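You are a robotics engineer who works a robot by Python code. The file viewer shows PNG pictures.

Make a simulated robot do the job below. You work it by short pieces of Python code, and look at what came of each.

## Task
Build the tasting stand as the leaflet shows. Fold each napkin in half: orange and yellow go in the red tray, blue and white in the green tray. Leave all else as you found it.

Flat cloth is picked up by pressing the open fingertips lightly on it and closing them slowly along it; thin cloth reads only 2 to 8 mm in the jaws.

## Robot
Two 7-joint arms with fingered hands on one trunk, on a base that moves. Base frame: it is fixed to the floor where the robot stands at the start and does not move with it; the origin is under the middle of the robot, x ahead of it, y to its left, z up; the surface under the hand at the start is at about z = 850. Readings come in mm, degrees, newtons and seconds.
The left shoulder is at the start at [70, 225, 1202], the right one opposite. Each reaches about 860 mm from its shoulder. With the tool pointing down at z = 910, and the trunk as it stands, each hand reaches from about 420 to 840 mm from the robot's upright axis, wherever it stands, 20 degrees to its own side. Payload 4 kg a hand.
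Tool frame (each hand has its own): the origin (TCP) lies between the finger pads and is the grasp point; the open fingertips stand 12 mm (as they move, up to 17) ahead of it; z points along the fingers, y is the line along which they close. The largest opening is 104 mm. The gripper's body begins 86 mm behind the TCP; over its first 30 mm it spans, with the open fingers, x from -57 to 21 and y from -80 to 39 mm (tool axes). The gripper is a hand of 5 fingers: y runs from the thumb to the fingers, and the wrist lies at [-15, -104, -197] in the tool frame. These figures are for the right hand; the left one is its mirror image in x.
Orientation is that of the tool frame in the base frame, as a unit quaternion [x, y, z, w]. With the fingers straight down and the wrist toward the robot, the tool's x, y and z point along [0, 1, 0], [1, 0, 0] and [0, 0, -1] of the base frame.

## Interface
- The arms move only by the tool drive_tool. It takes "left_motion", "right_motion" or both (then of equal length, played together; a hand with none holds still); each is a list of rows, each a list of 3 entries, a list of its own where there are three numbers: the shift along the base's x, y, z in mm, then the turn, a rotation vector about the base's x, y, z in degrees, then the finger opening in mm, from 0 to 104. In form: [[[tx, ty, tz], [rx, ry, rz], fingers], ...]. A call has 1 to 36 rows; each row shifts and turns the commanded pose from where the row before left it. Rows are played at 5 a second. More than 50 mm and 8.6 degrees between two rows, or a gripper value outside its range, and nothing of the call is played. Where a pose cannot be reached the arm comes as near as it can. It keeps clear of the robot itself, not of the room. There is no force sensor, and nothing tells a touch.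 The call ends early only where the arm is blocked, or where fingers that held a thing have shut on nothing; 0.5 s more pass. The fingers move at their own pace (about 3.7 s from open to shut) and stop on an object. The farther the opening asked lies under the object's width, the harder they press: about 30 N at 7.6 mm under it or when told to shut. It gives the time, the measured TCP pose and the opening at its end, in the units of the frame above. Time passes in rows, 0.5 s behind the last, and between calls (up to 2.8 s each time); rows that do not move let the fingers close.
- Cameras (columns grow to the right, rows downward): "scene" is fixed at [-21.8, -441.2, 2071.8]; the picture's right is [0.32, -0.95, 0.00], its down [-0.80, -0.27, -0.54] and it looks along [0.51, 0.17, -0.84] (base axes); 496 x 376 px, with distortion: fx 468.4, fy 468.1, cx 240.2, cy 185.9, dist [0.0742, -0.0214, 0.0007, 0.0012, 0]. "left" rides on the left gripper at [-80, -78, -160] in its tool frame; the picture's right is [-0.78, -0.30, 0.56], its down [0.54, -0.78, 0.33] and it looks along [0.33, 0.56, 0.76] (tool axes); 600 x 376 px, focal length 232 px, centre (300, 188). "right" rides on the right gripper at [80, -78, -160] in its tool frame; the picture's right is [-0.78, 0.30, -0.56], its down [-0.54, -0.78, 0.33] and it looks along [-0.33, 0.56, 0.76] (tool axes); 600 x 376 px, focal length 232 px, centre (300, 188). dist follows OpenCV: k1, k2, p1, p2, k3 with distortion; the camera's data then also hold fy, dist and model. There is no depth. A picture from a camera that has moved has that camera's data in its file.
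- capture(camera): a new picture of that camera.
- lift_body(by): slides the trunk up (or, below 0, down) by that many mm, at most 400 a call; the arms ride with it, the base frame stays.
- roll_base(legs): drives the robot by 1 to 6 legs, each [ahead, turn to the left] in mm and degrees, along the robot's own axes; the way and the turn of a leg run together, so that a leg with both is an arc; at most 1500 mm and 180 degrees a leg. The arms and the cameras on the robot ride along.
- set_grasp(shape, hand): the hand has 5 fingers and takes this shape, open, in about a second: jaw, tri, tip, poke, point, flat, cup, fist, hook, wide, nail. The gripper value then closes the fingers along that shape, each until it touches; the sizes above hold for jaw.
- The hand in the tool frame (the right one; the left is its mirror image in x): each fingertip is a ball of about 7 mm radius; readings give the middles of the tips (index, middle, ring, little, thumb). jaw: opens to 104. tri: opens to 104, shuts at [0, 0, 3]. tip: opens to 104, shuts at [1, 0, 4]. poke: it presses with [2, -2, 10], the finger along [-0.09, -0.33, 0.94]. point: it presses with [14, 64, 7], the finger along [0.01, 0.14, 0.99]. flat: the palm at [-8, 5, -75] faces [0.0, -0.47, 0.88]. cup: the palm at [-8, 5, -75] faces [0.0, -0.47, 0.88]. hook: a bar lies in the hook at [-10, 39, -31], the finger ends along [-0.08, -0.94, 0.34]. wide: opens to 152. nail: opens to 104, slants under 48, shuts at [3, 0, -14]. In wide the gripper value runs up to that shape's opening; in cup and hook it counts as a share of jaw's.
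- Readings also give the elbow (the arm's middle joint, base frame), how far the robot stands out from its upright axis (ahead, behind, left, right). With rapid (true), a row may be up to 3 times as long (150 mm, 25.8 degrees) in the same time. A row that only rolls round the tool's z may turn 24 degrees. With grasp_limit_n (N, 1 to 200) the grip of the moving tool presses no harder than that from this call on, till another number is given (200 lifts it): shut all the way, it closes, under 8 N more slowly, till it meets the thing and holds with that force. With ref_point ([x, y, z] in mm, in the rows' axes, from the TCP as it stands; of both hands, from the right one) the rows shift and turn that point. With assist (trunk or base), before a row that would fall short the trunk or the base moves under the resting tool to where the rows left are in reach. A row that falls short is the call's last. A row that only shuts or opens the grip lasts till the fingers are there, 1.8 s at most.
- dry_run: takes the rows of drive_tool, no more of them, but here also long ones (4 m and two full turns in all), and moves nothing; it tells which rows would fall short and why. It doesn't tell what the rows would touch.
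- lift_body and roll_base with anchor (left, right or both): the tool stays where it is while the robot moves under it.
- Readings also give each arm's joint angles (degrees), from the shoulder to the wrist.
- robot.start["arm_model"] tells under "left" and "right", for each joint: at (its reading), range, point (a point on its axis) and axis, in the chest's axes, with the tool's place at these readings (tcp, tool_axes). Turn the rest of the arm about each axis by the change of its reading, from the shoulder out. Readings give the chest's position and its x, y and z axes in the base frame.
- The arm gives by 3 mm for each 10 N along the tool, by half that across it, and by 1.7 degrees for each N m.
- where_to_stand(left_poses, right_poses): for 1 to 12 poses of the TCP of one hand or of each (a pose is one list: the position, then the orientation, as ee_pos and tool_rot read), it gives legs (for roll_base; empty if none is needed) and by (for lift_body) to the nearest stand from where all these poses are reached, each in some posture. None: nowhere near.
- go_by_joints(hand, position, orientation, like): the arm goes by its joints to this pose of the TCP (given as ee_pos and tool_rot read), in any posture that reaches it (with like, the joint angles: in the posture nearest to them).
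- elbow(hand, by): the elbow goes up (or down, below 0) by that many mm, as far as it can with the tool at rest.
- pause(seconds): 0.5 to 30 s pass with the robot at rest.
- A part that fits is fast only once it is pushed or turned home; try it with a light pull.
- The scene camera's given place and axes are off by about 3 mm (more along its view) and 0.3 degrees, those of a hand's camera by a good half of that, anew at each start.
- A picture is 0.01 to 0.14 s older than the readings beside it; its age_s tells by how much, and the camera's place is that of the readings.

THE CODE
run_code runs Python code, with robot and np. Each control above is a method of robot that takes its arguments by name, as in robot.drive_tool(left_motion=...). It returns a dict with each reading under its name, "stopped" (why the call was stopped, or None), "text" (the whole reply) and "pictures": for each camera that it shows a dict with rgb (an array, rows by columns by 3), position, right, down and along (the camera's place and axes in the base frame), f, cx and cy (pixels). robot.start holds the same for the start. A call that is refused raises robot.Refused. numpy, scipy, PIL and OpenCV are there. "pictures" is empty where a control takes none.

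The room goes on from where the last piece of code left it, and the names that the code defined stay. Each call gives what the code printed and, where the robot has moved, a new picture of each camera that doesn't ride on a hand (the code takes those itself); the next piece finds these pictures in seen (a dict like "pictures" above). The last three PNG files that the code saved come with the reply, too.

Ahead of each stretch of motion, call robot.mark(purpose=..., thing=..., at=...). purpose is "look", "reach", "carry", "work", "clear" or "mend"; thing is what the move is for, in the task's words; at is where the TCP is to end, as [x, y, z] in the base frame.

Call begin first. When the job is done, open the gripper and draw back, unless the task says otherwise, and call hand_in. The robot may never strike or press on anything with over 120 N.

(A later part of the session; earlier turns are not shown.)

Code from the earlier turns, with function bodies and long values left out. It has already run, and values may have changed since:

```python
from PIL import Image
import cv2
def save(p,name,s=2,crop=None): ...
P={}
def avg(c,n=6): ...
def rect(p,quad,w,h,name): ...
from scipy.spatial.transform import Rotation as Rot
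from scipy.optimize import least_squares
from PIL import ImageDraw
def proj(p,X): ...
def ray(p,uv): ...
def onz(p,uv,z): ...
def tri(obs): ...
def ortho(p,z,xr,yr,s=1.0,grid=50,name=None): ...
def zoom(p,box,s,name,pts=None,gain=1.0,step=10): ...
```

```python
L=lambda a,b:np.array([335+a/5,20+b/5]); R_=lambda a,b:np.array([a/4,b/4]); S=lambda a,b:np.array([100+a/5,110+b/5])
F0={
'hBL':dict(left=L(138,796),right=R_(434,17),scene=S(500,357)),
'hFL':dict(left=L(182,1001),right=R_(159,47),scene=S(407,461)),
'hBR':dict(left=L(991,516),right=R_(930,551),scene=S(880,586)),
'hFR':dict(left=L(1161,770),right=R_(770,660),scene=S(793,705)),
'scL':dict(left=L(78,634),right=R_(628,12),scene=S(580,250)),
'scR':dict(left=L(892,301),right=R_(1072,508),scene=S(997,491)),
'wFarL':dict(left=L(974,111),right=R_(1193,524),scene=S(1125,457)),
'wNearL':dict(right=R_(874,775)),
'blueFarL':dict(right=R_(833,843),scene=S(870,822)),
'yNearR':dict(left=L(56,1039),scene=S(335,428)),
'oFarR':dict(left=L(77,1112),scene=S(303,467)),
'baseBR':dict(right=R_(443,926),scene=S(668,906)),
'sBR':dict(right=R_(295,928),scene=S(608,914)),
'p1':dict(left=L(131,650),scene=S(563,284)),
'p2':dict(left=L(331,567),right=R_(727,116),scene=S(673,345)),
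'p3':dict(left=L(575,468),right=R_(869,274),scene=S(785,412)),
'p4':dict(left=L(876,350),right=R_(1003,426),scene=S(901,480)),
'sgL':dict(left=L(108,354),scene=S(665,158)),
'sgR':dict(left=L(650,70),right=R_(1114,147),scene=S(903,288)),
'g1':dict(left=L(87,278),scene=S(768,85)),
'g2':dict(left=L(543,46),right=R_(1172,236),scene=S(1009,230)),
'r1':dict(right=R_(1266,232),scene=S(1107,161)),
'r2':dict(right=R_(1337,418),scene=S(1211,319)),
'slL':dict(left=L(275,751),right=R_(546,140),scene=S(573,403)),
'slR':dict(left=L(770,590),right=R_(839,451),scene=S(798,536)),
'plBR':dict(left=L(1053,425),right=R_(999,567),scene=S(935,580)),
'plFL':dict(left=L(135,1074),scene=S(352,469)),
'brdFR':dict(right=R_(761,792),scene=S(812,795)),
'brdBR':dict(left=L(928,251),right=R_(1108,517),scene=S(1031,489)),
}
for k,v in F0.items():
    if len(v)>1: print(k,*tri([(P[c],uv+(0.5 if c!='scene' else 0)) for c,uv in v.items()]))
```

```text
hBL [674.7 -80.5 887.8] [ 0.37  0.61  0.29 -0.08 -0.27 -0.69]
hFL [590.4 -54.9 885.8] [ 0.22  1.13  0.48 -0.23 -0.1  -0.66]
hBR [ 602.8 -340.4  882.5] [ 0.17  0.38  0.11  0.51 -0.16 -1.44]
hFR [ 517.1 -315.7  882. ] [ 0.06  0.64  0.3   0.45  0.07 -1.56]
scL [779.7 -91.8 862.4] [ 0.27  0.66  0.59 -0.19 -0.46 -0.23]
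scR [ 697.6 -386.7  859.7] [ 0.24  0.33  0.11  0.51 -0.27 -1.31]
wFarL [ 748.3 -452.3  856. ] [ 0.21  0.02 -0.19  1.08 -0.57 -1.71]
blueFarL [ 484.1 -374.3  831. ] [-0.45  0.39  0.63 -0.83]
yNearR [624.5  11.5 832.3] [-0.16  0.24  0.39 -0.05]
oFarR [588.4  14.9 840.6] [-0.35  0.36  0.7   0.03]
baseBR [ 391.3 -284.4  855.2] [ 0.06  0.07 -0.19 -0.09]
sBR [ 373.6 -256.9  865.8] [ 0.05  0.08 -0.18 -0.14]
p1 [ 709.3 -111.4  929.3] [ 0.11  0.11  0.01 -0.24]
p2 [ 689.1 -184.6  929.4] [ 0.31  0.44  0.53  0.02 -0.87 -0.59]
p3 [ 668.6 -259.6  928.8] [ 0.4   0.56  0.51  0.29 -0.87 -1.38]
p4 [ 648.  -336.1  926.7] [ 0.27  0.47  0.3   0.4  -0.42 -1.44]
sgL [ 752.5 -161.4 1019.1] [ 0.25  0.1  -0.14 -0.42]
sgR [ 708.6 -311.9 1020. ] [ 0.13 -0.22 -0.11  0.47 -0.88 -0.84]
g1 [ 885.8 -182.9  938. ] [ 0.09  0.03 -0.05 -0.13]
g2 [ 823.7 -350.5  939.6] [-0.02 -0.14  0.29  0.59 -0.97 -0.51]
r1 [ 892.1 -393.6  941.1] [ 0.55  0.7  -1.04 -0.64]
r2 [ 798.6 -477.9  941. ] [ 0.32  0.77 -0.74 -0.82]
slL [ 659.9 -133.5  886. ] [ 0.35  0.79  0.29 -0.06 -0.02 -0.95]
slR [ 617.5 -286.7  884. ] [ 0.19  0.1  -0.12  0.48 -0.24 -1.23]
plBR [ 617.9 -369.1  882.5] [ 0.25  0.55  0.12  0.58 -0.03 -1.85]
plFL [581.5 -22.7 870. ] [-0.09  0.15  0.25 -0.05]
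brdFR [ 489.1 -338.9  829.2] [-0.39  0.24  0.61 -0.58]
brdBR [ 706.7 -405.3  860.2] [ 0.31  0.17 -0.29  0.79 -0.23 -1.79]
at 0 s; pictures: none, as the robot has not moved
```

```python
AM=robot.start['arm_model']
def rotax(a,t):
    a=np.asarray(a,float);a=a/np.linalg.norm(a);K=np.array([[0,-a[2],a[1]],[a[2],0,-a[0]],[-a[1],a[0],0]])
    return np.eye(3)+np.sin(t)*K+(1-np.cos(t))*K@K
def fk(h,q):
    m=AM[h];R=np.eye(3);t=np.zeros(3);pts=[];axs=[]
    for i in range(7):
        p=np.array(m['point'][i]);a=np.array(m['axis'][i])
        pts.append(R@p+t);axs.append(R@a)
        Ri=rotax(a,np.radians(q[i]-m['at'][i])); t=t+R@(p-Ri@p); R=R@Ri
    return R@np.array(m['tcp'])+t, R@np.array(m['tool_axes']).T, np.array(pts),np.array(axs)
def ik(h,pos,Rm,q0,chest=(0,0,1202),head=0,it=60):
    Rz=rotax([0,0,1],np.radians(head)); pos=Rz.T@(np.array(pos,float)-chest); Rm=Rz.T@Rm
    rg=np.array(AM[h]['range']); q=np.array(q0,float)
    for i in range(it):
        p,R,pts,axs=fk(h,q)
        e=np.r_[pos-p,200*Rot.from_matrix(Rm@R.T).as_rotvec()]
        if np.linalg.norm(e)<0.3: break
        J=np.vstack([np.cross(axs,p-pts).T,200*axs.T])
        dq=J.T@np.linalg.solve(J@J.T+100*np.eye(6),e)
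        dq*=min(1,0.3/np.abs(dq).max())
        q=np.clip(q+np.degrees(dq),rg[:,0]+2,rg[:,1]-2)
    return q,np.linalg.norm(e),pts
TH=-16.0
W=np.array([np.cos(np.radians(TH)),np.sin(np.radians(TH)),0]);U=np.array([-W[1],W[0],0]);Z=np.array([0,0,1.])
R0=np.array([[0,1,0],[1,0,0],[0,0,-1.]])
def ori(yaw=0,tilt=0,roll=0):
    # yaw: world heading of tool y; tilt>0: fingers point forward; roll about heading axis
    return rotax(Z,np.radians(yaw))@rotax([1,0,0],np.radians(roll))@rotax([0,1,0],np.radians(-tilt))@R0
def quat(R): return Rot.from_matrix(R).as_quat().round(5).tolist()
def wu(X): X=np.asarray(X,float); return np.array([X[:2]@W[:2],X[:2]@U[:2]]).round(1)
def pose(p,R): return list(map(float,p))+quat(R)
socks={'FL':(365,36),'BL':(452,10),'FR':(288,-231),'BR':(374,-256)}
posts=[(709,-111),(689,-185),(668,-260),(648,-336)]
for nm,p in list(socks.items())+list(enumerate(posts))+[('g1',(886,-183)),('r1',(892,-394)),('r2',(799,-478)),('sign',(730,-237))]:
    r=robot.where_to_stand(right_poses=[pose([*p,915],ori(TH))]); print(nm,wu(p),{k:v for k,v in r.items() if k in('legs','by')} or r['text'])
r=robot.where_to_stand(right_poses=[pose([*p,915],ori(TH)) for p in list(socks.values())+posts]);print(r['text'])
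r=robot.where_to_stand(left_poses=[pose([*p,915],ori(TH)) for p in [socks['FL'],socks['BL']]+posts[:2]],right_poses=[pose([*p,915],ori(TH)) for p in [socks['FR'],socks['BR']]+posts[2:]]);print(r['text'])
```

```text
FL [340.9 135.2] {'legs': [], 'by': 0.0}
BL [431.7 134.2] {'legs': [], 'by': 0.0}
FR [ 340.5 -142.7] {'legs': [], 'by': 200.0}
BR [ 430.1 -143. ] {'legs': [], 'by': 100.0}
0 [712.1  88.7] {'legs': [[75.0, 0.0]], 'by': 0.0}
1 [713.3  12.1] {'legs': [[75.0, 0.0]], 'by': 0.0}
2 [713.8 -65.8] {'legs': [], 'by': 0.0}
3 [ 715.5 -144.4] {'legs': [], 'by': 0.0}
g1 [902.1  68.3] {'legs': [[225.0, 0.0]], 'by': 0.0}
r1 [ 966.  -132.9] {'legs': [[0.0, -18.4], [237.2, 0.0], [0.0, 18.4]], 'by': 0.0}
r2 [ 899.8 -239.2] {'legs': [[0.0, -26.6], [167.7, 0.0], [0.0, 26.6]], 'by': 0.0}
sign [767.  -26.6] {'legs': [[75.0, 0.0]], 'by': 0.0}
legs: [[0.0, 63.4], [167.7, 0.0], [0.0, -63.4]]
by: 100.0
legs: [[0.0, -18.4], [237.2, 0.0], [0.0, 18.4]]
by: 200.0
at 0 s; pictures: scene
```

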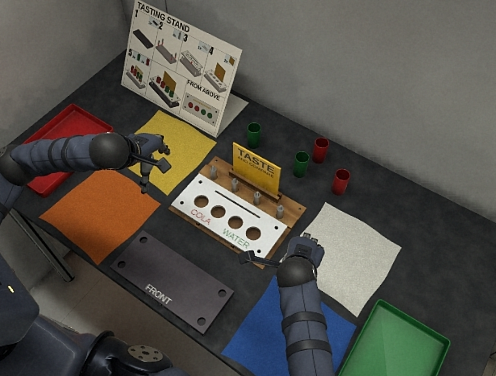

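```python
rng=np.random.default_rng(0)
def seeds(h):
    return [AM['right']['at'],AM['left']['at'],[20,40,-30,100,40,-40,20],[60,30,-40,60,30,-60,30],[-10,60,-20,120,60,-30,20],[40,80,-70,100,0,-40,0],[0,20,0,100,0,-20,0]]
def best(h,pos,Rm,chest,head):
    out=None
    rg=np.array(AM[h]['range'])
    for s in seeds(h):
        q,e,pts=ik(h,pos,Rm,s,chest,head,40)
        if e<1:
            m=min((q-rg[:,0]).min(),(rg[:,1]-q).min())
            if out is None or m>out[0]: out=(round(m),q.round(),pts[3].round(),pts[5].round())
    return out
def XY(w,u,z=0): return w*W+u*U+z*Z
for hz in [1150,1202,1260,1320]:
    print('trunk',hz)
    for nm,w,u in [('FR',341,-143),('BR',430,-143),('FL',341,135),('BL',431,135),('p1',712,89),('p2',713,12),('p3',714,-66),('p4',715,-144)]:
        print('  ',nm,best('right',XY(w,u,905),ori(TH),(0,0,hz),TH))
```

```text
trunk 1150
   FR None
   BR (6, array([  48.,   44.,  -56.,  138.,   34., -102.,   70.]), array([ 263., -442., -157.]), array([ 326., -158.,  -48.]))
   FL (2, array([  77.,   -9.,  -92.,  113.,   45., -113.,  114.]), array([ 384., -152.,  -72.]), array([237., 120., -48.]))
   BL (6, array([  69.,   -5.,  -81.,  102.,   33., -109.,   92.]), array([ 376., -179., -116.]), array([326., 120., -48.]))
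   p1 (12, array([ 78., -11., -71.,  39.,  37., -69.,  52.]), array([ 384., -141.,  -60.]), array([607.,  74., -48.]))
   p2 (26, array([ 75.,   3., -69.,  56.,  38., -73.,  51.]), array([ 391., -223.,  -79.]), array([608.,  -3., -48.]))
   p3 (37, array([ 73.,  14., -67.,  65.,  40., -73.,  48.]), array([ 382., -288.,  -89.]), array([609., -81., -48.]))
   p4 (43, array([ 71.,  24., -64.,  70.,  43., -72.,  42.]), array([ 364., -343.,  -94.]), array([ 610., -159.,  -48.]))
trunk 1202
   FR None
   BR (9, array([  21.,   31.,  -37.,  135.,   13., -103.,   48.]), array([ 189., -382., -265.]), array([ 325., -158., -100.]))
   FL (2, array([  65.,   -8.,  -94.,  111.,   32., -113.,  108.]), array([ 364., -161., -136.]), array([ 237.,  120., -100.]))
   BL (11, array([  64.,   -3.,  -86.,  100.,   27., -104.,   93.]), array([ 365., -185., -143.]), array([ 327.,  120., -100.]))
   p1 (10, array([ 74., -13., -73.,  34.,  36., -63.,  52.]), array([ 377., -133.,  -82.]), array([ 607.,   74., -100.]))
   p2 (25, array([ 71.,   2., -71.,  53.,  36., -68.,  52.]), array([ 384., -218., -102.]), array([ 608.,   -3., -100.]))
   p3 (37, array([ 69.,  14., -69.,  63.,  38., -68.,  49.]), array([ 375., -285., -111.]), array([ 610.,  -81., -100.]))
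   p4 (46, array([ 67.,  23., -66.,  68.,  41., -66.,  43.]), array([ 358., -339., -114.]), array([ 610., -159., -100.]))
trunk 1260
   FR None
   BR (14, array([ -3.,  -3., -13., 130., -10., -91.,   8.]), array([  71., -203., -330.]), array([ 326., -158., -158.]))
   FL (9, array([  10.,  -14.,  -65.,  107.,  -31., -104.,   53.]), array([ 132., -129., -310.]), array([ 237.,  120., -158.]))
   BL (17, array([ 59.,  -3., -90.,  96.,  22., -98.,  94.]), array([ 351., -189., -170.]), array([ 326.,  120., -158.]))
   p1 (6, array([ 70., -17., -74.,  23.,  34., -54.,  51.]), array([ 363., -108.,  -99.]), array([ 607.,   74., -158.]))
   p2 (23, array([ 67.,   0., -74.,  47.,  33., -60.,  53.]), array([ 376., -206., -124.]), array([ 608.,   -3., -158.]))
   p3 (35, array([ 65.,  12., -72.,  58.,  35., -61.,  50.]), array([ 368., -275., -133.]), array([ 609.,  -81., -158.]))
   p4 (45, array([ 63.,  22., -69.,  63.,  38., -59.,  44.]), array([ 352., -330., -135.]), array([ 610., -159., -158.]))
trunk 1320
   FR (9, array([ 11.,  46., -62., 135.,  -4., -84.,  71.]), array([ 127., -448., -237.]), array([ 237., -158., -218.]))
   BR (21, array([ 27.,  43., -64., 123.,   8., -79.,  70.]), array([ 192., -439., -220.]), array([ 325., -158., -218.]))
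   FL (13, array([  22.,   -5.,  -77.,  100.,  -16., -102.,   74.]), array([ 197., -177., -301.]), array([ 236.,  120., -218.]))
   BL (20, array([ 54.,  -3., -94.,  90.,  17., -91.,  95.]), array([ 334., -190., -195.]), array([ 326.,  120., -218.]))
   p1 None
   p2 (19, array([ 63.,  -4., -76.,  35.,  32., -51.,  53.]), array([ 365., -181., -142.]), array([ 608.,   -3., -218.]))
   p3 (32, array([ 61.,   9., -74.,  49.,  33., -53.,  50.]), array([ 361., -256., -152.]), array([ 609.,  -81., -218.]))
   p4 (42, array([ 60.,  19., -71.,  55.,  37., -51.,  45.]), array([ 348., -313., -155.]), array([ 610., -159., -218.]))
at 0 s; pictures: none, as the robot has not moved
```

```python
import pickle
ST={}
def upd(r):
    for k,v in r.items():
        if k not in('pictures','text'): ST[k]=v
    if r.get('stopped'): print('STOPPED:',r['stopped'])
    return r
upd(robot.start)
VIEWS={}
for c in P: VIEWS['0'+c[0]]=dict(P[c],cam=c)
def snap(name,c,n=8):
    rs=[robot.capture(camera=c) for i in range(n)]
    a=[r['pictures'][c] for r in rs]
    p=dict(a[0]); p['rgb']=np.mean([x['rgb'].astype(float) for x in a],0).round().astype(np.uint8); p['cam']=c
    if c!='scene':
        p['tcp']=np.array(ST[c+'_ee_pos']); p['q']=np.array(ST[c+'_tool_rot']); p['tips']=np.array(ST[c+'_fingertips'])
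    VIEWS[name]=p; return p
def show():
    for k in ['time_s','left_ee_pos','left_tool_rot','left_gripper_width','left_joint angles','right_ee_pos','right_tool_rot','right_gripper_width','right_joint angles','robot x, y, heading','chest position']: print(k,ST.get(k))
robot.mark(purpose='reach',thing='post',at=[648,-336,905])
r=upd(robot.lift_body(by=110))
r=upd(robot.roll_base(legs=[[0,-16]]))
print(r['text'])
save(snap('1l','left'),'l.png',2.5);save(snap('1r','right'),'r.png',2.5);save(snap('1s','scene'),'s.png',3)
```

```text
time_s: 3.6
left_ee_pos: [481.0, -188.4, 1267.1]
left_tool_rot: [0.799, 0.602, 0.0, 0.0]
left_gripper_width: 103.7
left_shape: jaw
left_fingertips: [[-5.5, 58.4, 2.8], [10.7, 58.4, 3.7], [28.4, 59.5, 0.2], [43.3, 56.5, -18.7], [0.0, -59.3, 1.5]]
left_joint angles: [87.2, 4.6, -59.3, 97.3, 49.4, -115.2, 72.0]
left_elbow: [450.0, 115.0, 1306.0]
right_ee_pos: [287.5, -520.7, 1181.4]
right_tool_rot: [0.798, 0.603, 0.0, 0.001]
right_gripper_width: 103.7
right_shape: jaw
right_fingertips: [[6.8, 58.1, 2.7], [-11.2, 59.0, 3.9], [-28.4, 58.1, -0.2], [-42.8, 57.0, -19.3], [-0.4, -59.5, 1.6]]
right_joint angles: [32.5, 111.9, -31.5, 125.3, 88.8, -48.3, 30.2]
right_elbow: [-125.0, -521.0, 1417.0]
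trunk travel left (down, up): [-807.0, 133.0]
robot x, y, heading: [0.0, -0.7, -16.2]
stands out: [590.0, 270.0, 310.0, 610.0]
chest position: [-0.4, -0.6, 1312.2]
chest axes: [[0.9613, -0.2756, 0.0002], [0.2756, 0.9613, 0.0006], [-0.0003, -0.0005, 1.0]]
at 4 s; pictures: scene, l.png, r.png, s.png
```

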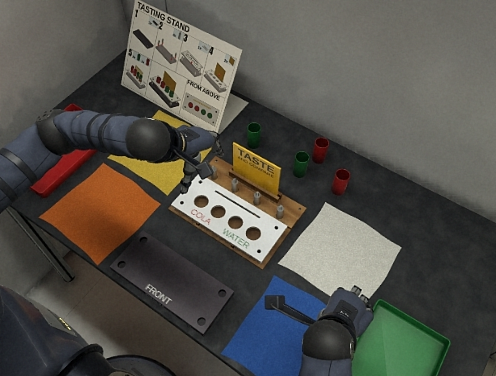

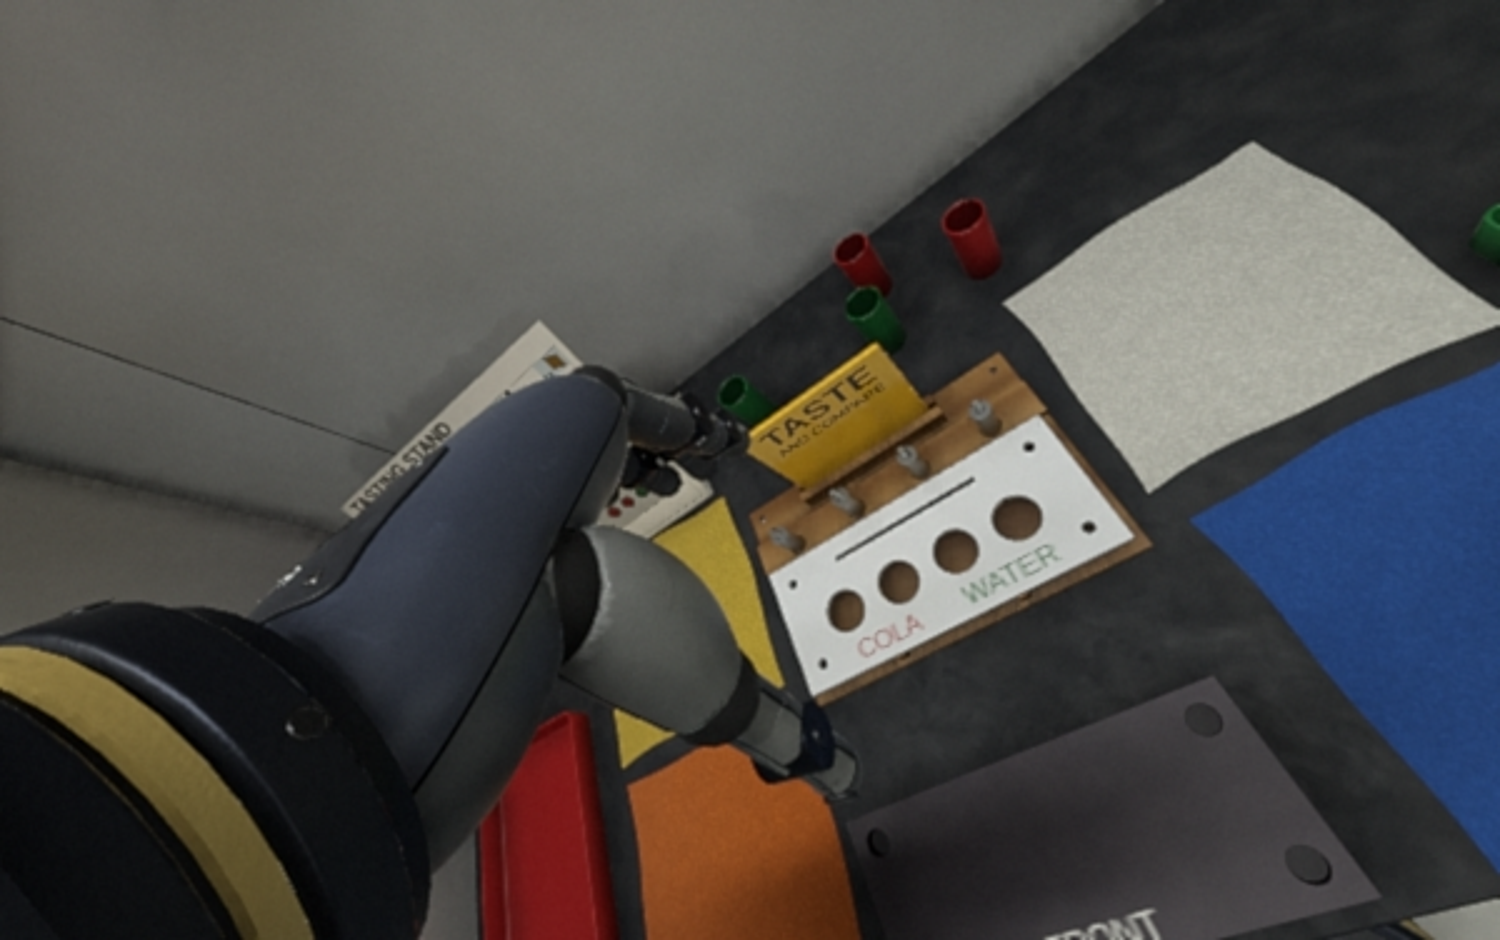

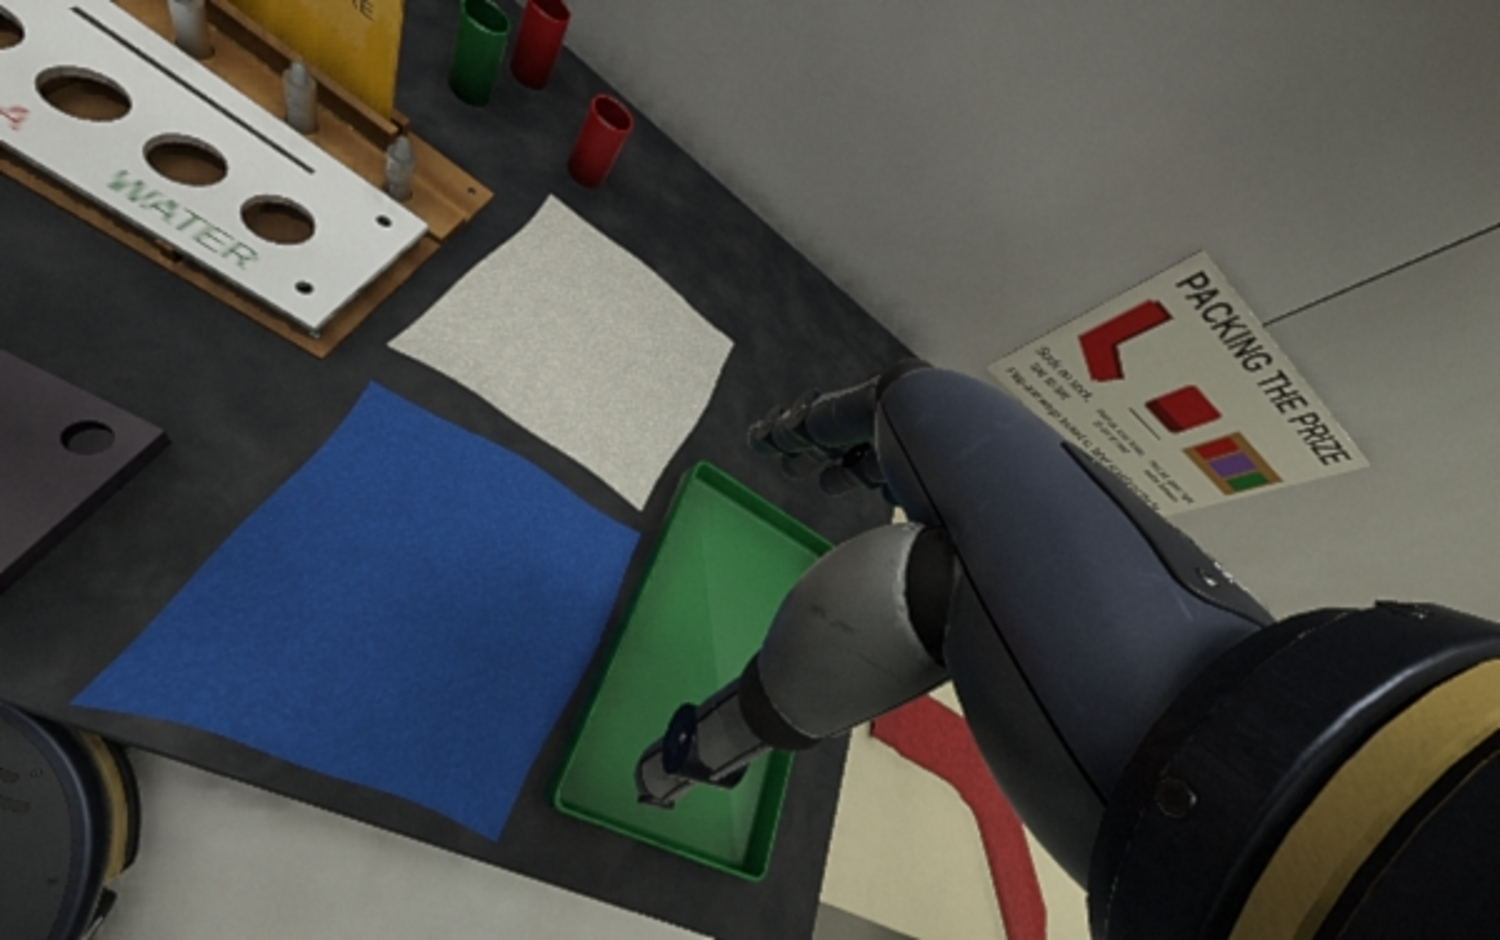

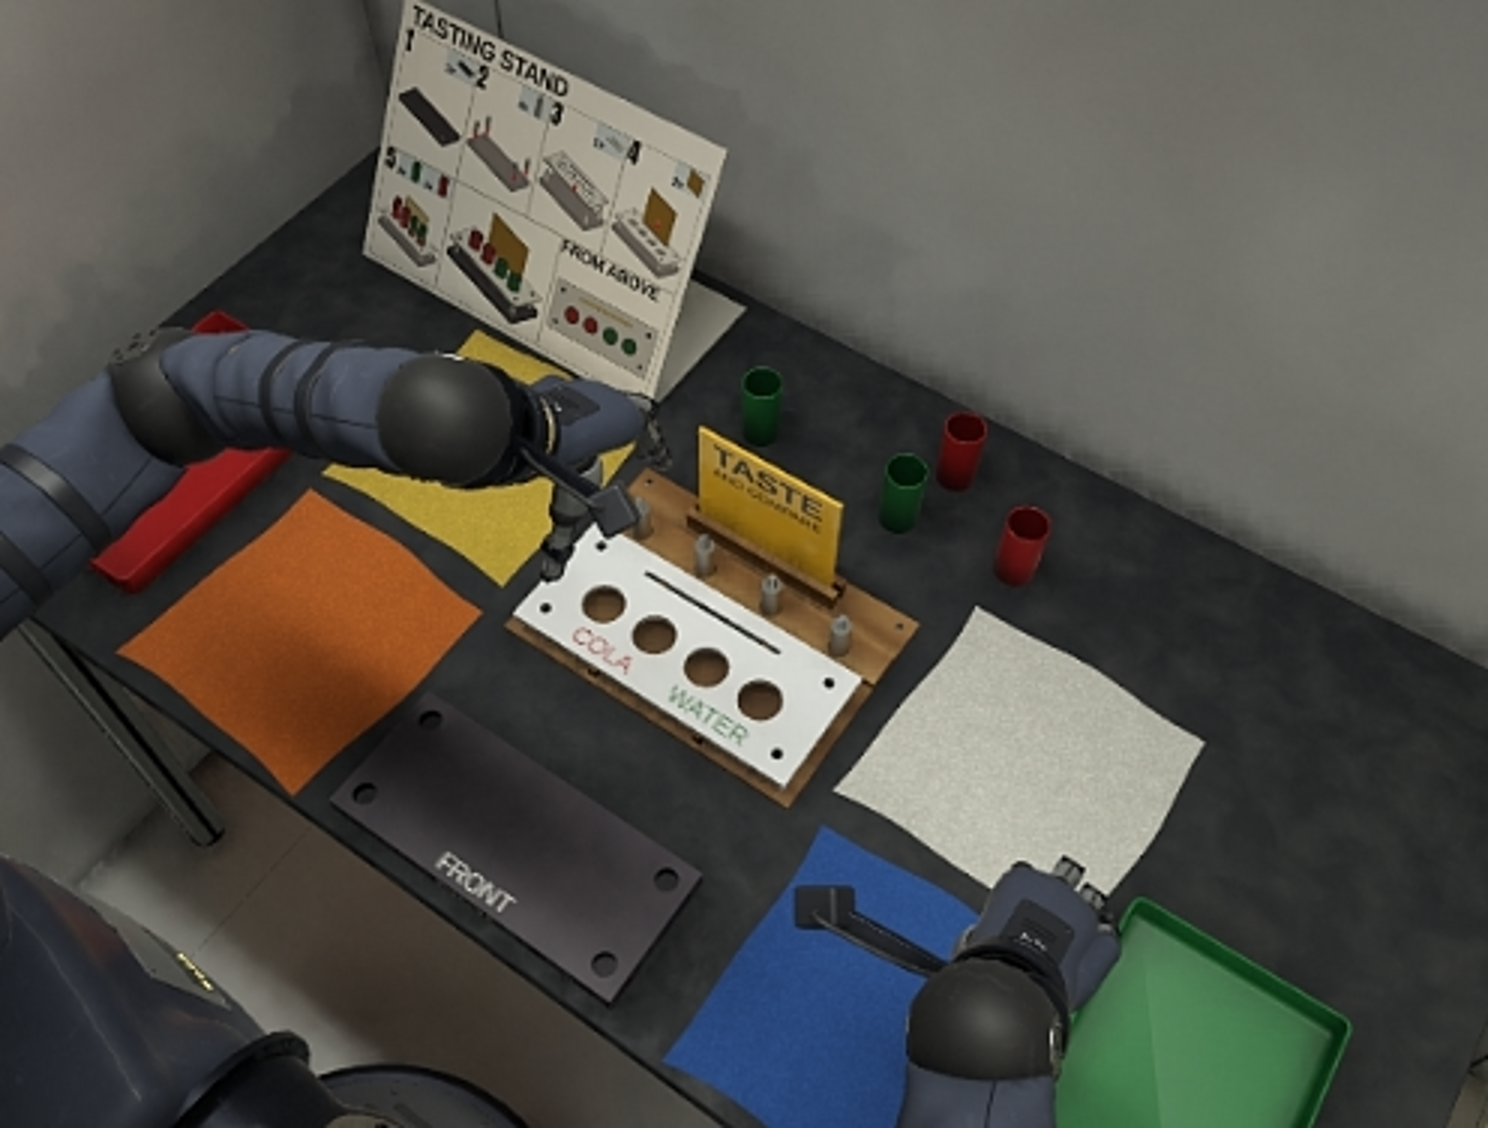

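```python
from scipy.ndimage import map_coordinates, gaussian_filter1d
def lum(p,ch=None):
    a=p['rgb'].astype(float)
    return a.mean(2) if ch is None else a@np.array(ch)
def samp(img,uv): return map_coordinates(img,[uv[...,1],uv[...,0]],order=3,mode='nearest')
def fit_circle(p,c,r,search=5,pol=1,ch=None,angs=None,fixr=False,n=48,it=3,minq=0.25):
    img=lum(p,ch); c=np.array(c,float)
    if angs is None: angs=np.linspace(0,360,n,endpoint=False)
    t=np.radians(angs); D=np.stack([np.cos(t),np.sin(t),0*t],1)
    H,Wd=img.shape
    for k in range(it):
        s=np.arange(max(-search,-r*0.9),search+1e-6,0.1)
        X=c+D[:,None,:]*(r+s)[None,:,None]; uv=proj(p,X)
        ok=((uv[...,0]>1)&(uv[...,0]<Wd-2)&(uv[...,1]>1)&(uv[...,1]<H-2)).all(1)
        g=gaussian_filter1d(samp(img,uv),3,axis=1,order=1,mode='nearest')
        g=g*pol if pol else np.abs(g)
        j=g.argmax(1); q=g.max(1); ok&=(j>0)&(j<len(s)-1)
        if ok.sum()<8: return None
        ok&=q>minq*np.percentile(q[ok],80)
        E=X[np.arange(len(t)),j][ok]
        f=lambda v:np.linalg.norm(E[:,:2]-v[:2],axis=1)-(r if fixr else v[2])
        res=least_squares(f,[c[0],c[1]]+([] if fixr else [r]),loss='soft_l1',f_scale=0.3)
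        c[:2]=res.x[:2]
        if not fixr: r=res.x[2]
        search=max(2.0,search*0.6)
    return dict(c=c,r=r,rms=np.sqrt(np.mean(res.fun**2)),n=int(ok.sum()),uv=proj(p,c),E=E)
pc=np.array([596.3,-197.9,884]); 
PL={}
for i,u in enumerate([90,30,-30,-90]): PL['H%d'%i]=(pc+U*u-W*2,21.5)
PL.update(hBL=(np.array([674.7,-80.5,884]),5),hFL=(np.array([590.4,-54.9,884]),5),hBR=(np.array([602.8,-340.4,884]),5),hFR=(np.array([517.1,-315.7,884]),5))
OBS={}
for vn,p in VIEWS.items():
    for k,(c,r) in PL.items():
        # coarse search by darkness
        img=lum(p); bestc=None
        uv=proj(p,c)
        if not(5<uv[0]<img.shape[1]-5 and 5<uv[1]<img.shape[0]-5): continue
        t=np.linspace(0,6.28,24);D=np.stack([np.cos(t),np.sin(t),0*t],1)
        g=np.array([[a,b,0] for a in range(-9,10) for b in range(-9,10)])
        sc=samp(img,proj(p,c+g[:,None]+D*(r+3))).mean(1)-samp(img,proj(p,c+g[:,None]+D*(r-3))).mean(1)
        f=fit_circle(p,c+g[sc.argmax()],r,3)
        if f: 
            print(vn,k,f['c'].round(1),round(f['r'],2),round(f['rms'],2),f['n'])
            if f['n']>40 and f['rms']<0.7: OBS[(vn,k)]=f['uv']
```

```text
0s H0 [ 611.4 -107.9  884. ] 21.37 0.36 48
0s H1 [ 594.6 -166.9  884. ] 21.47 0.36 48
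0s H2 [ 576.7 -226.2  884. ] 21.4 0.23 48
0s H3 [ 559.7 -285.3  884. ] 21.38 0.22 48
0s hBL [674.5 -81.1 884. ] 4.91 0.5 48
0s hFL [589.5 -55.4 884. ] 5.26 0.21 48
0s hBR [ 597.8 -342.   884. ] 4.91 0.26 48
0s hFR [ 511.9 -316.8  884. ] 4.92 0.19 48
0l H0 [ 617.2 -107.   884. ] 21.21 0.24 48
0l H1 [ 600.  -165.8  884. ] 21.23 0.22 48
0l H2 [ 582.9 -224.8  884. ] 21.24 0.19 48
0l H3 [ 565.8 -283.7  884. ] 21.41 0.15 48
0l hBL [680.4 -80.  884. ] 4.42 0.23 48
0l hFL [594.5 -54.8 884. ] 4.59 0.23 48
0l hBR [ 604.1 -340.3  884. ] 4.92 0.16 48
0l hFR [ 518.4 -315.4  884. ] 5.04 0.14 48
0r H0 [ 614.7 -104.8  884. ] 21.57 0.23 48
0r H1 [ 597.8 -163.9  884. ] 21.53 0.18 48
0r H2 [ 580.9 -223.1  884. ] 21.46 0.17 48
0r H3 [ 563.9 -282.3  884. ] 21.46 0.23 48
0r hBL [677.2 -77.1 884. ] 5.06 0.17 42
0r hFL [591.1 -52.9 884. ] 5.26 0.15 48
0r hBR [ 602.8 -338.7  884. ] 4.92 0.23 48
0r hFR [ 516.6 -314.3  884. ] 5.07 0.19 48
1l H0 [ 617.9 -108.7  884. ] 20.75 0.26 48
1l H1 [ 600.7 -167.8  884. ] 20.87 0.26 48
1l H2 [ 583.5 -226.6  884. ] 20.95 0.24 48
1l H3 [ 566.3 -285.6  884. ] 20.94 0.22 48
1l hBL [680.8 -81.1 884. ] 3.95 0.47 48
1l hFL [595.1 -56.3 884. ] 4.09 0.45 48
1l hBR [ 605.  -342.2  884. ] 4.3 0.2 48
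1l hFR [ 519.1 -317.4  884. ] 4.67 0.11 48
1r H1 [ 598.3 -164.   884. ] 21.54 0.25 48
1r H2 [ 581.4 -223.2  884. ] 21.5 0.25 48
1r H3 [ 564.6 -282.4  884. ] 21.47 0.19 48
1r hBR [ 603.5 -338.9  884. ] 4.94 0.25 48
1r hFR [ 517.1 -314.4  884. ] 4.97 0.14 48
1s H0 [ 611.4 -107.9  884. ] 21.39 0.37 48
1s H1 [ 594.6 -166.9  884. ] 21.48 0.35 48
1s H2 [ 576.8 -226.2  884. ] 21.41 0.23 48
1s H3 [ 559.7 -285.3  884. ] 21.39 0.23 48
1s hBL [674.5 -81.  884. ] 4.91 0.48 48
1s hFL [589.5 -55.4 884. ] 5.24 0.19 48
1s hBR [ 597.8 -341.9  884. ] 4.91 0.26 48
1s hFR [ 511.9 -316.8  884. ] 4.97 0.18 48
at 4 s; pictures: none, as the robot has not moved
```

```python
zoom(VIEWS['1l'],(280,60,600,376),4,'a.png',gain=1.4)
zoom(VIEWS['1r'],(0,0,320,250),4,'b.png',gain=1.4)
```

```text
at 4 s; pictures: a.png, b.png
```

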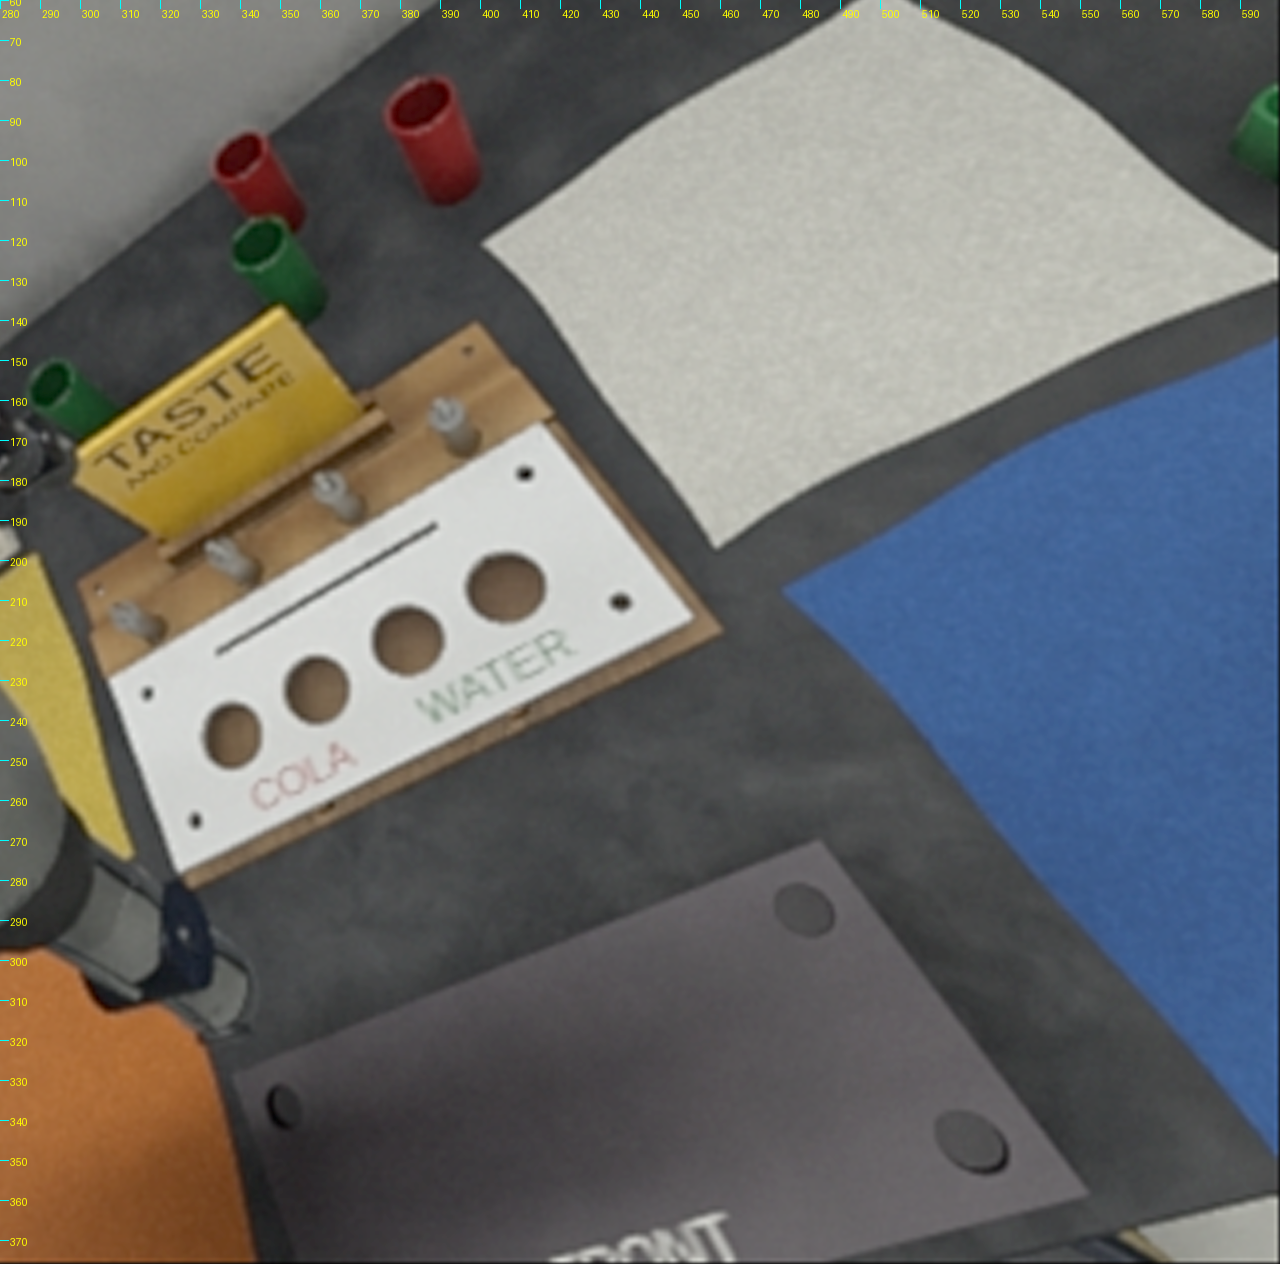

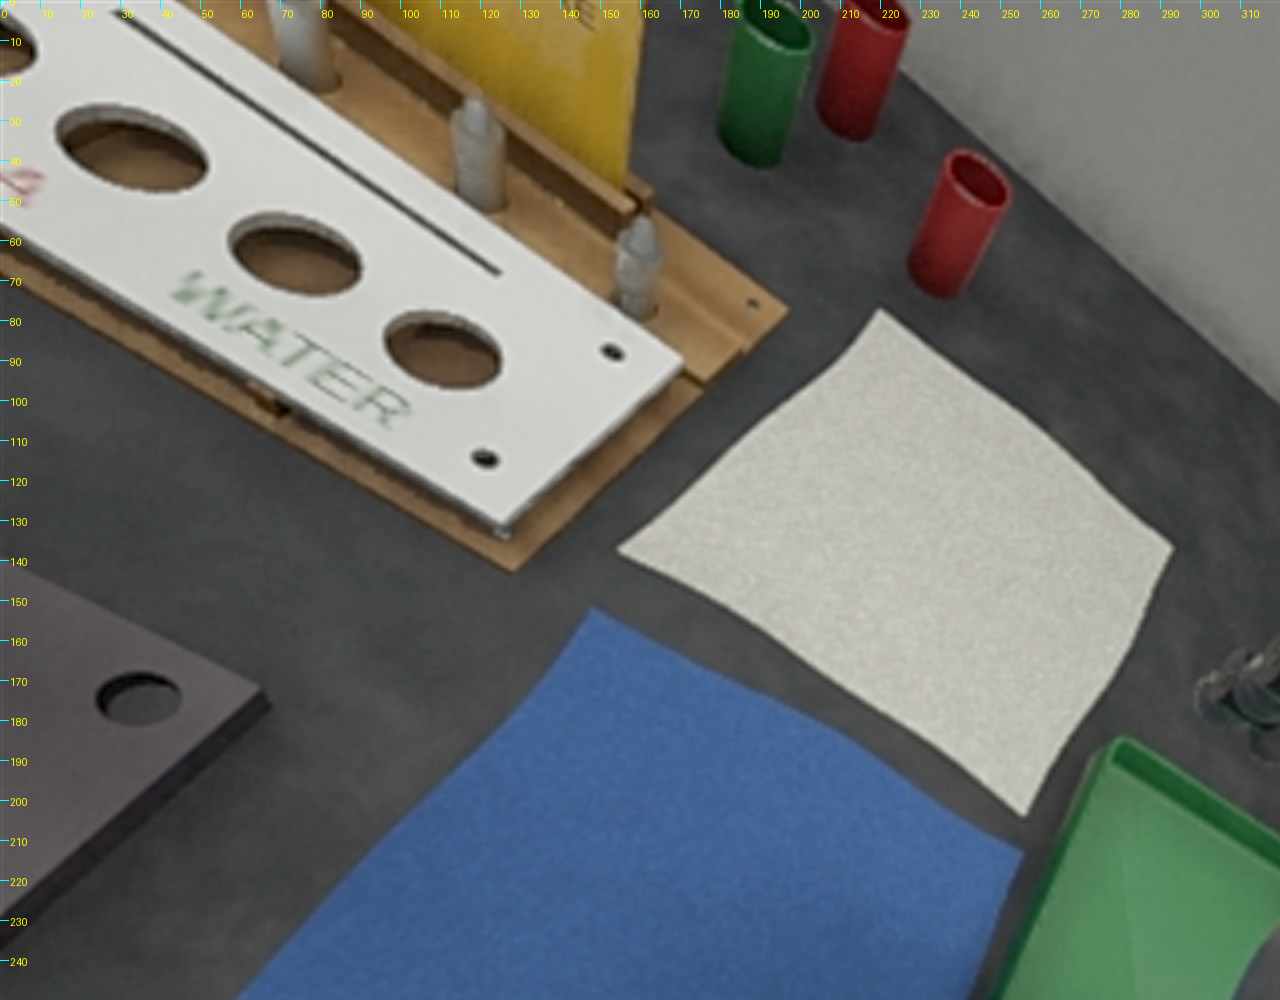

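```python
def find_circle(p,c,r,rng_=9,d=2.5,search=3,**kw):
    img=lum(p,kw.get('ch')); c=np.array(c,float); uv=proj(p,c)
    if not(5<uv[0]<img.shape[1]-5 and 5<uv[1]<img.shape[0]-5): return None
    t=np.linspace(0,6.28,24);D=np.stack([np.cos(t),np.sin(t),0*t],1)
    g=np.array([[a,b,0] for a in range(-rng_,rng_+1) for b in range(-rng_,rng_+1)])
    sc=np.sqrt(np.clip(samp(img,proj(p,c+g[:,None]+D*(r+d)))-samp(img,proj(p,c+g[:,None]+D*(r-d))),0,None)).mean(1)
    return fit_circle(p,c+g[sc.argmax()],r,search,**kw)
SK={'sFL':(362,33),'sBL':(448,8),'sFR':(286,-232),'sBR':(373,-256)}
for vn,p in VIEWS.items():
    for k,c in SK.items():
        f=find_circle(p,[*c,862],10.5,minq=0.1)
        if f:
            print(vn,k,f['c'].round(1),round(f['r'],2),round(f['rms'],2),f['n'])
            if f['n']>30 and f['rms']<0.75: OBS[(vn,k)]=f['uv']
MAN={}
for k,v in F0.items():
    if k[0]=='h' or k=='sBR': continue
    for c,uv in v.items(): MAN[('0'+c[0],k)]=uv
L1=lambda a,b:np.array([280+a/4,60+b/4])
for k,ab in dict(wFarL=(481,243),wNearL=(716,549),blueFarL=(780,591),yNearR=(134,859),scL=(98,588),scR=(467,350),baseBR=(820,838),sgR=(281,307),g1=(52,382),g2=(258,240),r1=(240,156),r2=(421,103),p1=(120,611),p2=(218,549),p3=(324,481),p4=(444,405),plBR=(543,420),plFR=(694,618),brdFR=(724,631),brdBR=(477,321),slL=(216,654),slR=(437,524)).items(): MAN[('1l',k)]=L1(*ab)
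for k,ab in dict(wFarL=(879,308),wNearL=(616,549),wFarR=(1175,547),wNearR=(1025,817),blueFarL=(594,605),blueFarR=(1024,853),scR=(752,303),baseBR=(261,688),r2=(978,179),p3=(475,103),p4=(643,222),plBR=(684,359),plFR=(503,526),brdFR=(514,573),brdBR=(790,309),slR=(501,273)).items(): MAN[('1r',k)]=R_(*ab)
for k,ab in dict(wFarR=(1205,743),wNearR=(1072,952),wNearL=(833,789),blueFarL=(823,825),plFR=(785,787)).items(): MAN[('0s',k)]=np.array(ab)/3-1/3
def corr(p,dc,dv=None):
    Rc=np.stack([p['right'],p['down'],p['along']],1); u,_,vt=np.linalg.svd(Rc); Rc=u@vt
    pos=p['position']+Rc@dc[:3]; Rn=Rc@Rot.from_rotvec(np.radians(dc[3:6])).as_matrix()
    if dv is not None:
        pos=pos+dv[:3]; Rn=Rot.from_rotvec(np.radians(dv[3:6])).as_matrix()@Rn
    q=dict(p); q.update(position=pos,right=Rn[:,0],down=Rn[:,1],along=Rn[:,2],cx=p['cx']-(0.5 if p['cam']!='scene' else 0),cy=p['cy']-(0.5 if p['cam']!='scene' else 0)); return q
CC={c:np.zeros(6) for c in['scene','left','right']}; DV={}; PT={}
GROUPS={'plate':['H0','H1','H2','H3','hBL','hFL','hBR','hFR','plBR','plFR','plFL','slL','slR'],'base':['sFL','sBL','sFR','sBR','baseBR'],'table':['wFarL','wNearL','wFarR','wNearR','blueFarL','blueFarR','yNearR','oFarR'],'post':['p1','p2','p3','p4'],'cup':['g1','g2','r1','r2'],'sign':['sgL','sgR'],'brd':['brdFR','brdBR','scL','scR']}
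GZ={'plate':884,'base':862,'table':852,'post':928,'cup':940,'sign':1020,'brd':858}
def BA(verbose=True):
    obs=[(v,k,uv,0.15) for (v,k),uv in OBS.items() if v!='1s']+[(v,k,uv,0.5) for (v,k),uv in MAN.items()]
    vs=sorted({o[0] for o in obs}); ks=sorted({o[1] for o in obs}); gs=list(GROUPS)
    for k in ks:
        if k not in PT:
            g=[g for g in gs if k in GROUPS[g]]; o=[o for o in obs if o[1]==k]
            PT[k]=onz(VIEWS[o[0][0]],o[0][2],GZ[g[0]]) if g else tri([(VIEWS[a[0]],a[2]) for a in o])[0]
    cs=list(CC)
    x0=np.concatenate([CC[c] for c in cs]+[DV.get(v,np.zeros(6)) for v in vs]+[PT[k] for k in ks]+[[GZ[g] for g in gs]])
    byv={v:([ks.index(o[1]) for o in obs if o[0]==v],np.array([o[2] for o in obs if o[0]==v]),np.array([o[3] for o in obs if o[0]==v])) for v in vs}
    def un(x):
        cc=x[:18].reshape(3,6); dv=x[18:18+6*len(vs)].reshape(-1,6); n=18+6*len(vs); pt=x[n:n+3*len(ks)].reshape(-1,3); return cc,dv,pt,x[n+3*len(ks):]
    def f(x):
        cc,dv,pt,gz=un(x); R=[]
        for i,v in enumerate(vs):
            p=VIEWS[v]; q=corr(p,cc[cs.index(p['cam'])],dv[i]); idx,uv,sg=byv[v]
            R.append(((proj(q,pt[idx])-uv)/sg[:,None]).ravel())
        R.append((cc/np.array([[3,3,5,.3,.3,.3],[1.7,1.7,2.5,.17,.17,.17],[1.7,1.7,2.5,.17,.17,.17]])).ravel())
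        for i,v in enumerate(vs): R.append(dv[i]/(np.array([.5,.5,.5,.07,.07,.07]) if VIEWS[v]['cam']!='scene' else 0.01))
        for j,g in enumerate(gs): R.append(np.array([(pt[ks.index(k),2]-gz[j])/(0.1 if g!='table' else 1) for k in GROUPS[g] if k in ks]))
        return np.concatenate(R)
    r=least_squares(f,x0,loss='soft_l1',f_scale=1.5,x_scale='jac')
    cc,dv,pt,gz=un(r.x)
    for i,c in enumerate(cs): CC[c]=cc[i]
    for i,v in enumerate(vs): DV[v]=dv[i]
    for i,k in enumerate(ks): PT[k]=pt[i]
    for j,g in enumerate(gs): GZ[g]=gz[j]
    cov=np.linalg.pinv(r.jac.T@r.jac); sd=un(np.sqrt(np.diag(cov)))
    if verbose:
        print('rms',np.sqrt(np.mean(r.fun**2)))
        for c in cs: print(c,CC[c].round(2))
        for v in vs: print(v,DV[v].round(2))
        print({g:round(GZ[g],1) for g in gs})
        for i,k in enumerate(ks): print(k,PT[k].round(1),wu(PT[k]),sd[2][i].round(1))
def V(n): p=VIEWS[n]; return corr(p,CC[p['cam']],DV.get(n))
BA()
```

```text
0s sFL [365.1  33.3 862. ] 10.67 0.26 48
0s sBL [451.8   8.  862. ] 10.53 0.41 48
0s sFR [ 287.6 -231.7  862. ] 10.96 0.34 48
0s sBR [ 374.5 -257.2  862. ] 10.89 0.35 48
0l sBL [451.5   5.8 862. ] 10.95 0.26 48
0r sBR [ 374.5 -255.4  862. ] 11.18 0.11 48
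1l sBL [452.9   6.8 862. ] 10.68 0.28 48
1l sFR [ 287.9 -235.9  862. ] 11.07 0.14 48
1l sBR [ 375.9 -261.1  862. ] 11.34 0.23 48
1r sBR [ 377.9 -253.5  862. ] 10.99 0.14 48
1s sFL [365.1  33.3 862. ] 10.78 0.33 48
1s sBL [451.7   7.9 862. ] 10.53 0.36 43
1s sFR [ 287.6 -231.8  862. ] 10.99 0.34 48
1s sBR [ 374.5 -257.2  862. ] 10.82 0.27 48
rms 0.43057455213996865
scene [ 0.11 -0.15 -0.3   0.13  0.   -0.32]
left [-0.85  0.38 -1.27 -0.09 -0.01 -0.02]
right [-0.05  0.37  2.14 -0.17 -0.04  0.15]
0l [-0.03 -0.01  0.    0.   -0.01  0.01]
0r [-0.03 -0.03  0.07  0.   -0.01 -0.02]
0s [ 0. -0.  0. -0. -0.  0.]
1l [0.02 0.06 0.06 0.01 0.02 0.  ]
1r [ 0.04 -0.02 -0.14  0.01  0.02 -0.  ]
{'plate': np.float64(880.6), 'base': np.float64(873.6), 'table': np.float64(853.0), 'post': np.float64(924.1), 'cup': np.float64(935.2), 'sign': np.float64(1016.6), 'brd': np.float64(856.7)}
H0 [ 616.6 -106.2  880.6] [622.   67.9] [2.1 1.6 2.6]
H1 [ 599.5 -165.6  880.6] [621.9   6.1] [2.  1.5 2.6]
H2 [ 582.3 -225.   880.6] [621.7 -55.8] [2.  1.4 2.6]
H3 [ 565.1 -284.4  880.6] [ 621.6 -117.7] [2.  1.4 2.6]
baseBR [ 389.1 -287.9  873.6] [ 453.4 -169.5] [1.7 1.4 2.7]
blueFarL [ 476.7 -373.7  852.9] [ 561.3 -227.8] [1.9 1.5 3.1]
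blueFarR [ 411.4 -614.3  853. ] [ 564.8 -477.1] [2.3 2.4 3.2]
brdBR [ 709.5 -406.9  856.7] [ 794.1 -195.6] [2.6 1.8 2.9]
brdFR [ 479.2 -340.2  856.7] [ 554.4 -195. ] [1.9 1.5 2.9]
g1 [ 890.8 -182.   935.2] [906.4  70.6] [3.4 2.  2.9]
g2 [ 829.3 -352.4  935.2] [ 894.3 -110.2] [3.1 1.9 2.9]
hBL [679.8 -78.7 880.6] [675.1 111.7] [2.3 1.7 2.6]
hBR [ 603.8 -341.4  880.6] [ 674.5 -161.7] [2.1 1.5 2.6]
hFL [593.6 -53.6 880.6] [585.4 112.1] [2.1 1.6 2.6]
hFR [ 517.5 -316.4  880.6] [ 584.6 -161.5] [1.8 1.4 2.6]
oFarR [583.8  11.8 853.1] [557.9 172.3] [2.3 2.1 3.2]
p1 [ 713.4 -110.   924.1] [716.1  90.9] [2.6 1.8 2.6]
p2 [ 693.2 -184.7  924.1] [717.2  13.6] [2.4 1.6 2.6]
p3 [ 671.6 -260.7  924.1] [717.5 -65.5] [2.3 1.5 2.6]
p4 [ 649.8 -337.4  924.1] [ 717.6 -145.2] [2.3 1.6 2.6]
plBR [ 618.9 -370.3  880.6] [ 697.  -185.4] [2.2 1.6 2.6]
plFL [577.6 -24.6 880.6] [562.  135.5] [2.2 1.9 2.6]
plFR [ 488.1 -333.   880.6] [ 561.  -185.6] [1.9 1.5 2.6]
r1 [ 900.1 -395.4  935.2] [ 974.3 -132. ] [3.5 2.  2.9]
r2 [ 805.7 -480.6  935.2] [ 907.  -239.9] [3.1 2.  2.9]
sBL [448.9   3.2 873.6] [430.6 126.8] [1.7 1.7 2.7]
sBR [ 373.7 -259.7  873.6] [ 430.8 -146.6] [1.6 1.3 2.7]
sFL [363.   28.1 873.6] [341.2 127.1] [1.7 1.7 2.7]
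sFR [ 287.6 -234.9  873.6] [ 341.2 -146.6] [1.5 1.3 2.7]
scL [785.4 -90.7 856.7] [780.  129.3] [2.9 1.9 2.9]
scR [ 699.9 -387.9  856.7] [ 779.7 -180. ] [2.5 1.7 2.9]
sgL [ 755.9 -160.4 1016.6] [770.9  54.2] [2.8 1.7 2.5]
sgR [ 712.1 -313.4 1016.6] [ 770.9 -105. ] [2.5 1.6 2.5]
slL [ 663.7 -132.9  880.6] [674.6  55.2] [2.3 1.6 2.6]
slR [ 619.6 -287.7  880.6] [ 674.9 -105.7] [2.2 1.5 2.6]
wFarL [ 750.9 -453.9  853.1] [ 846.9 -229.3] [2.8 1.9 3. ]
wFarR [ 672.3 -692.3  853.2] [ 837.1 -480.1] [3.1 2.6 3.2]
wNearL [ 511.3 -373.1  852.9] [ 594.4 -217.7] [2.  1.5 3.1]
wNearR [ 433.8 -611.3  853. ] [ 585.5 -468. ] [2.2 2.1 3.2]
yNearR [615.4   6.4 853.1] [589.7 175.8] [2.4 2.1 3.2]
at 4 s; pictures: none, as the robot has not moved
```

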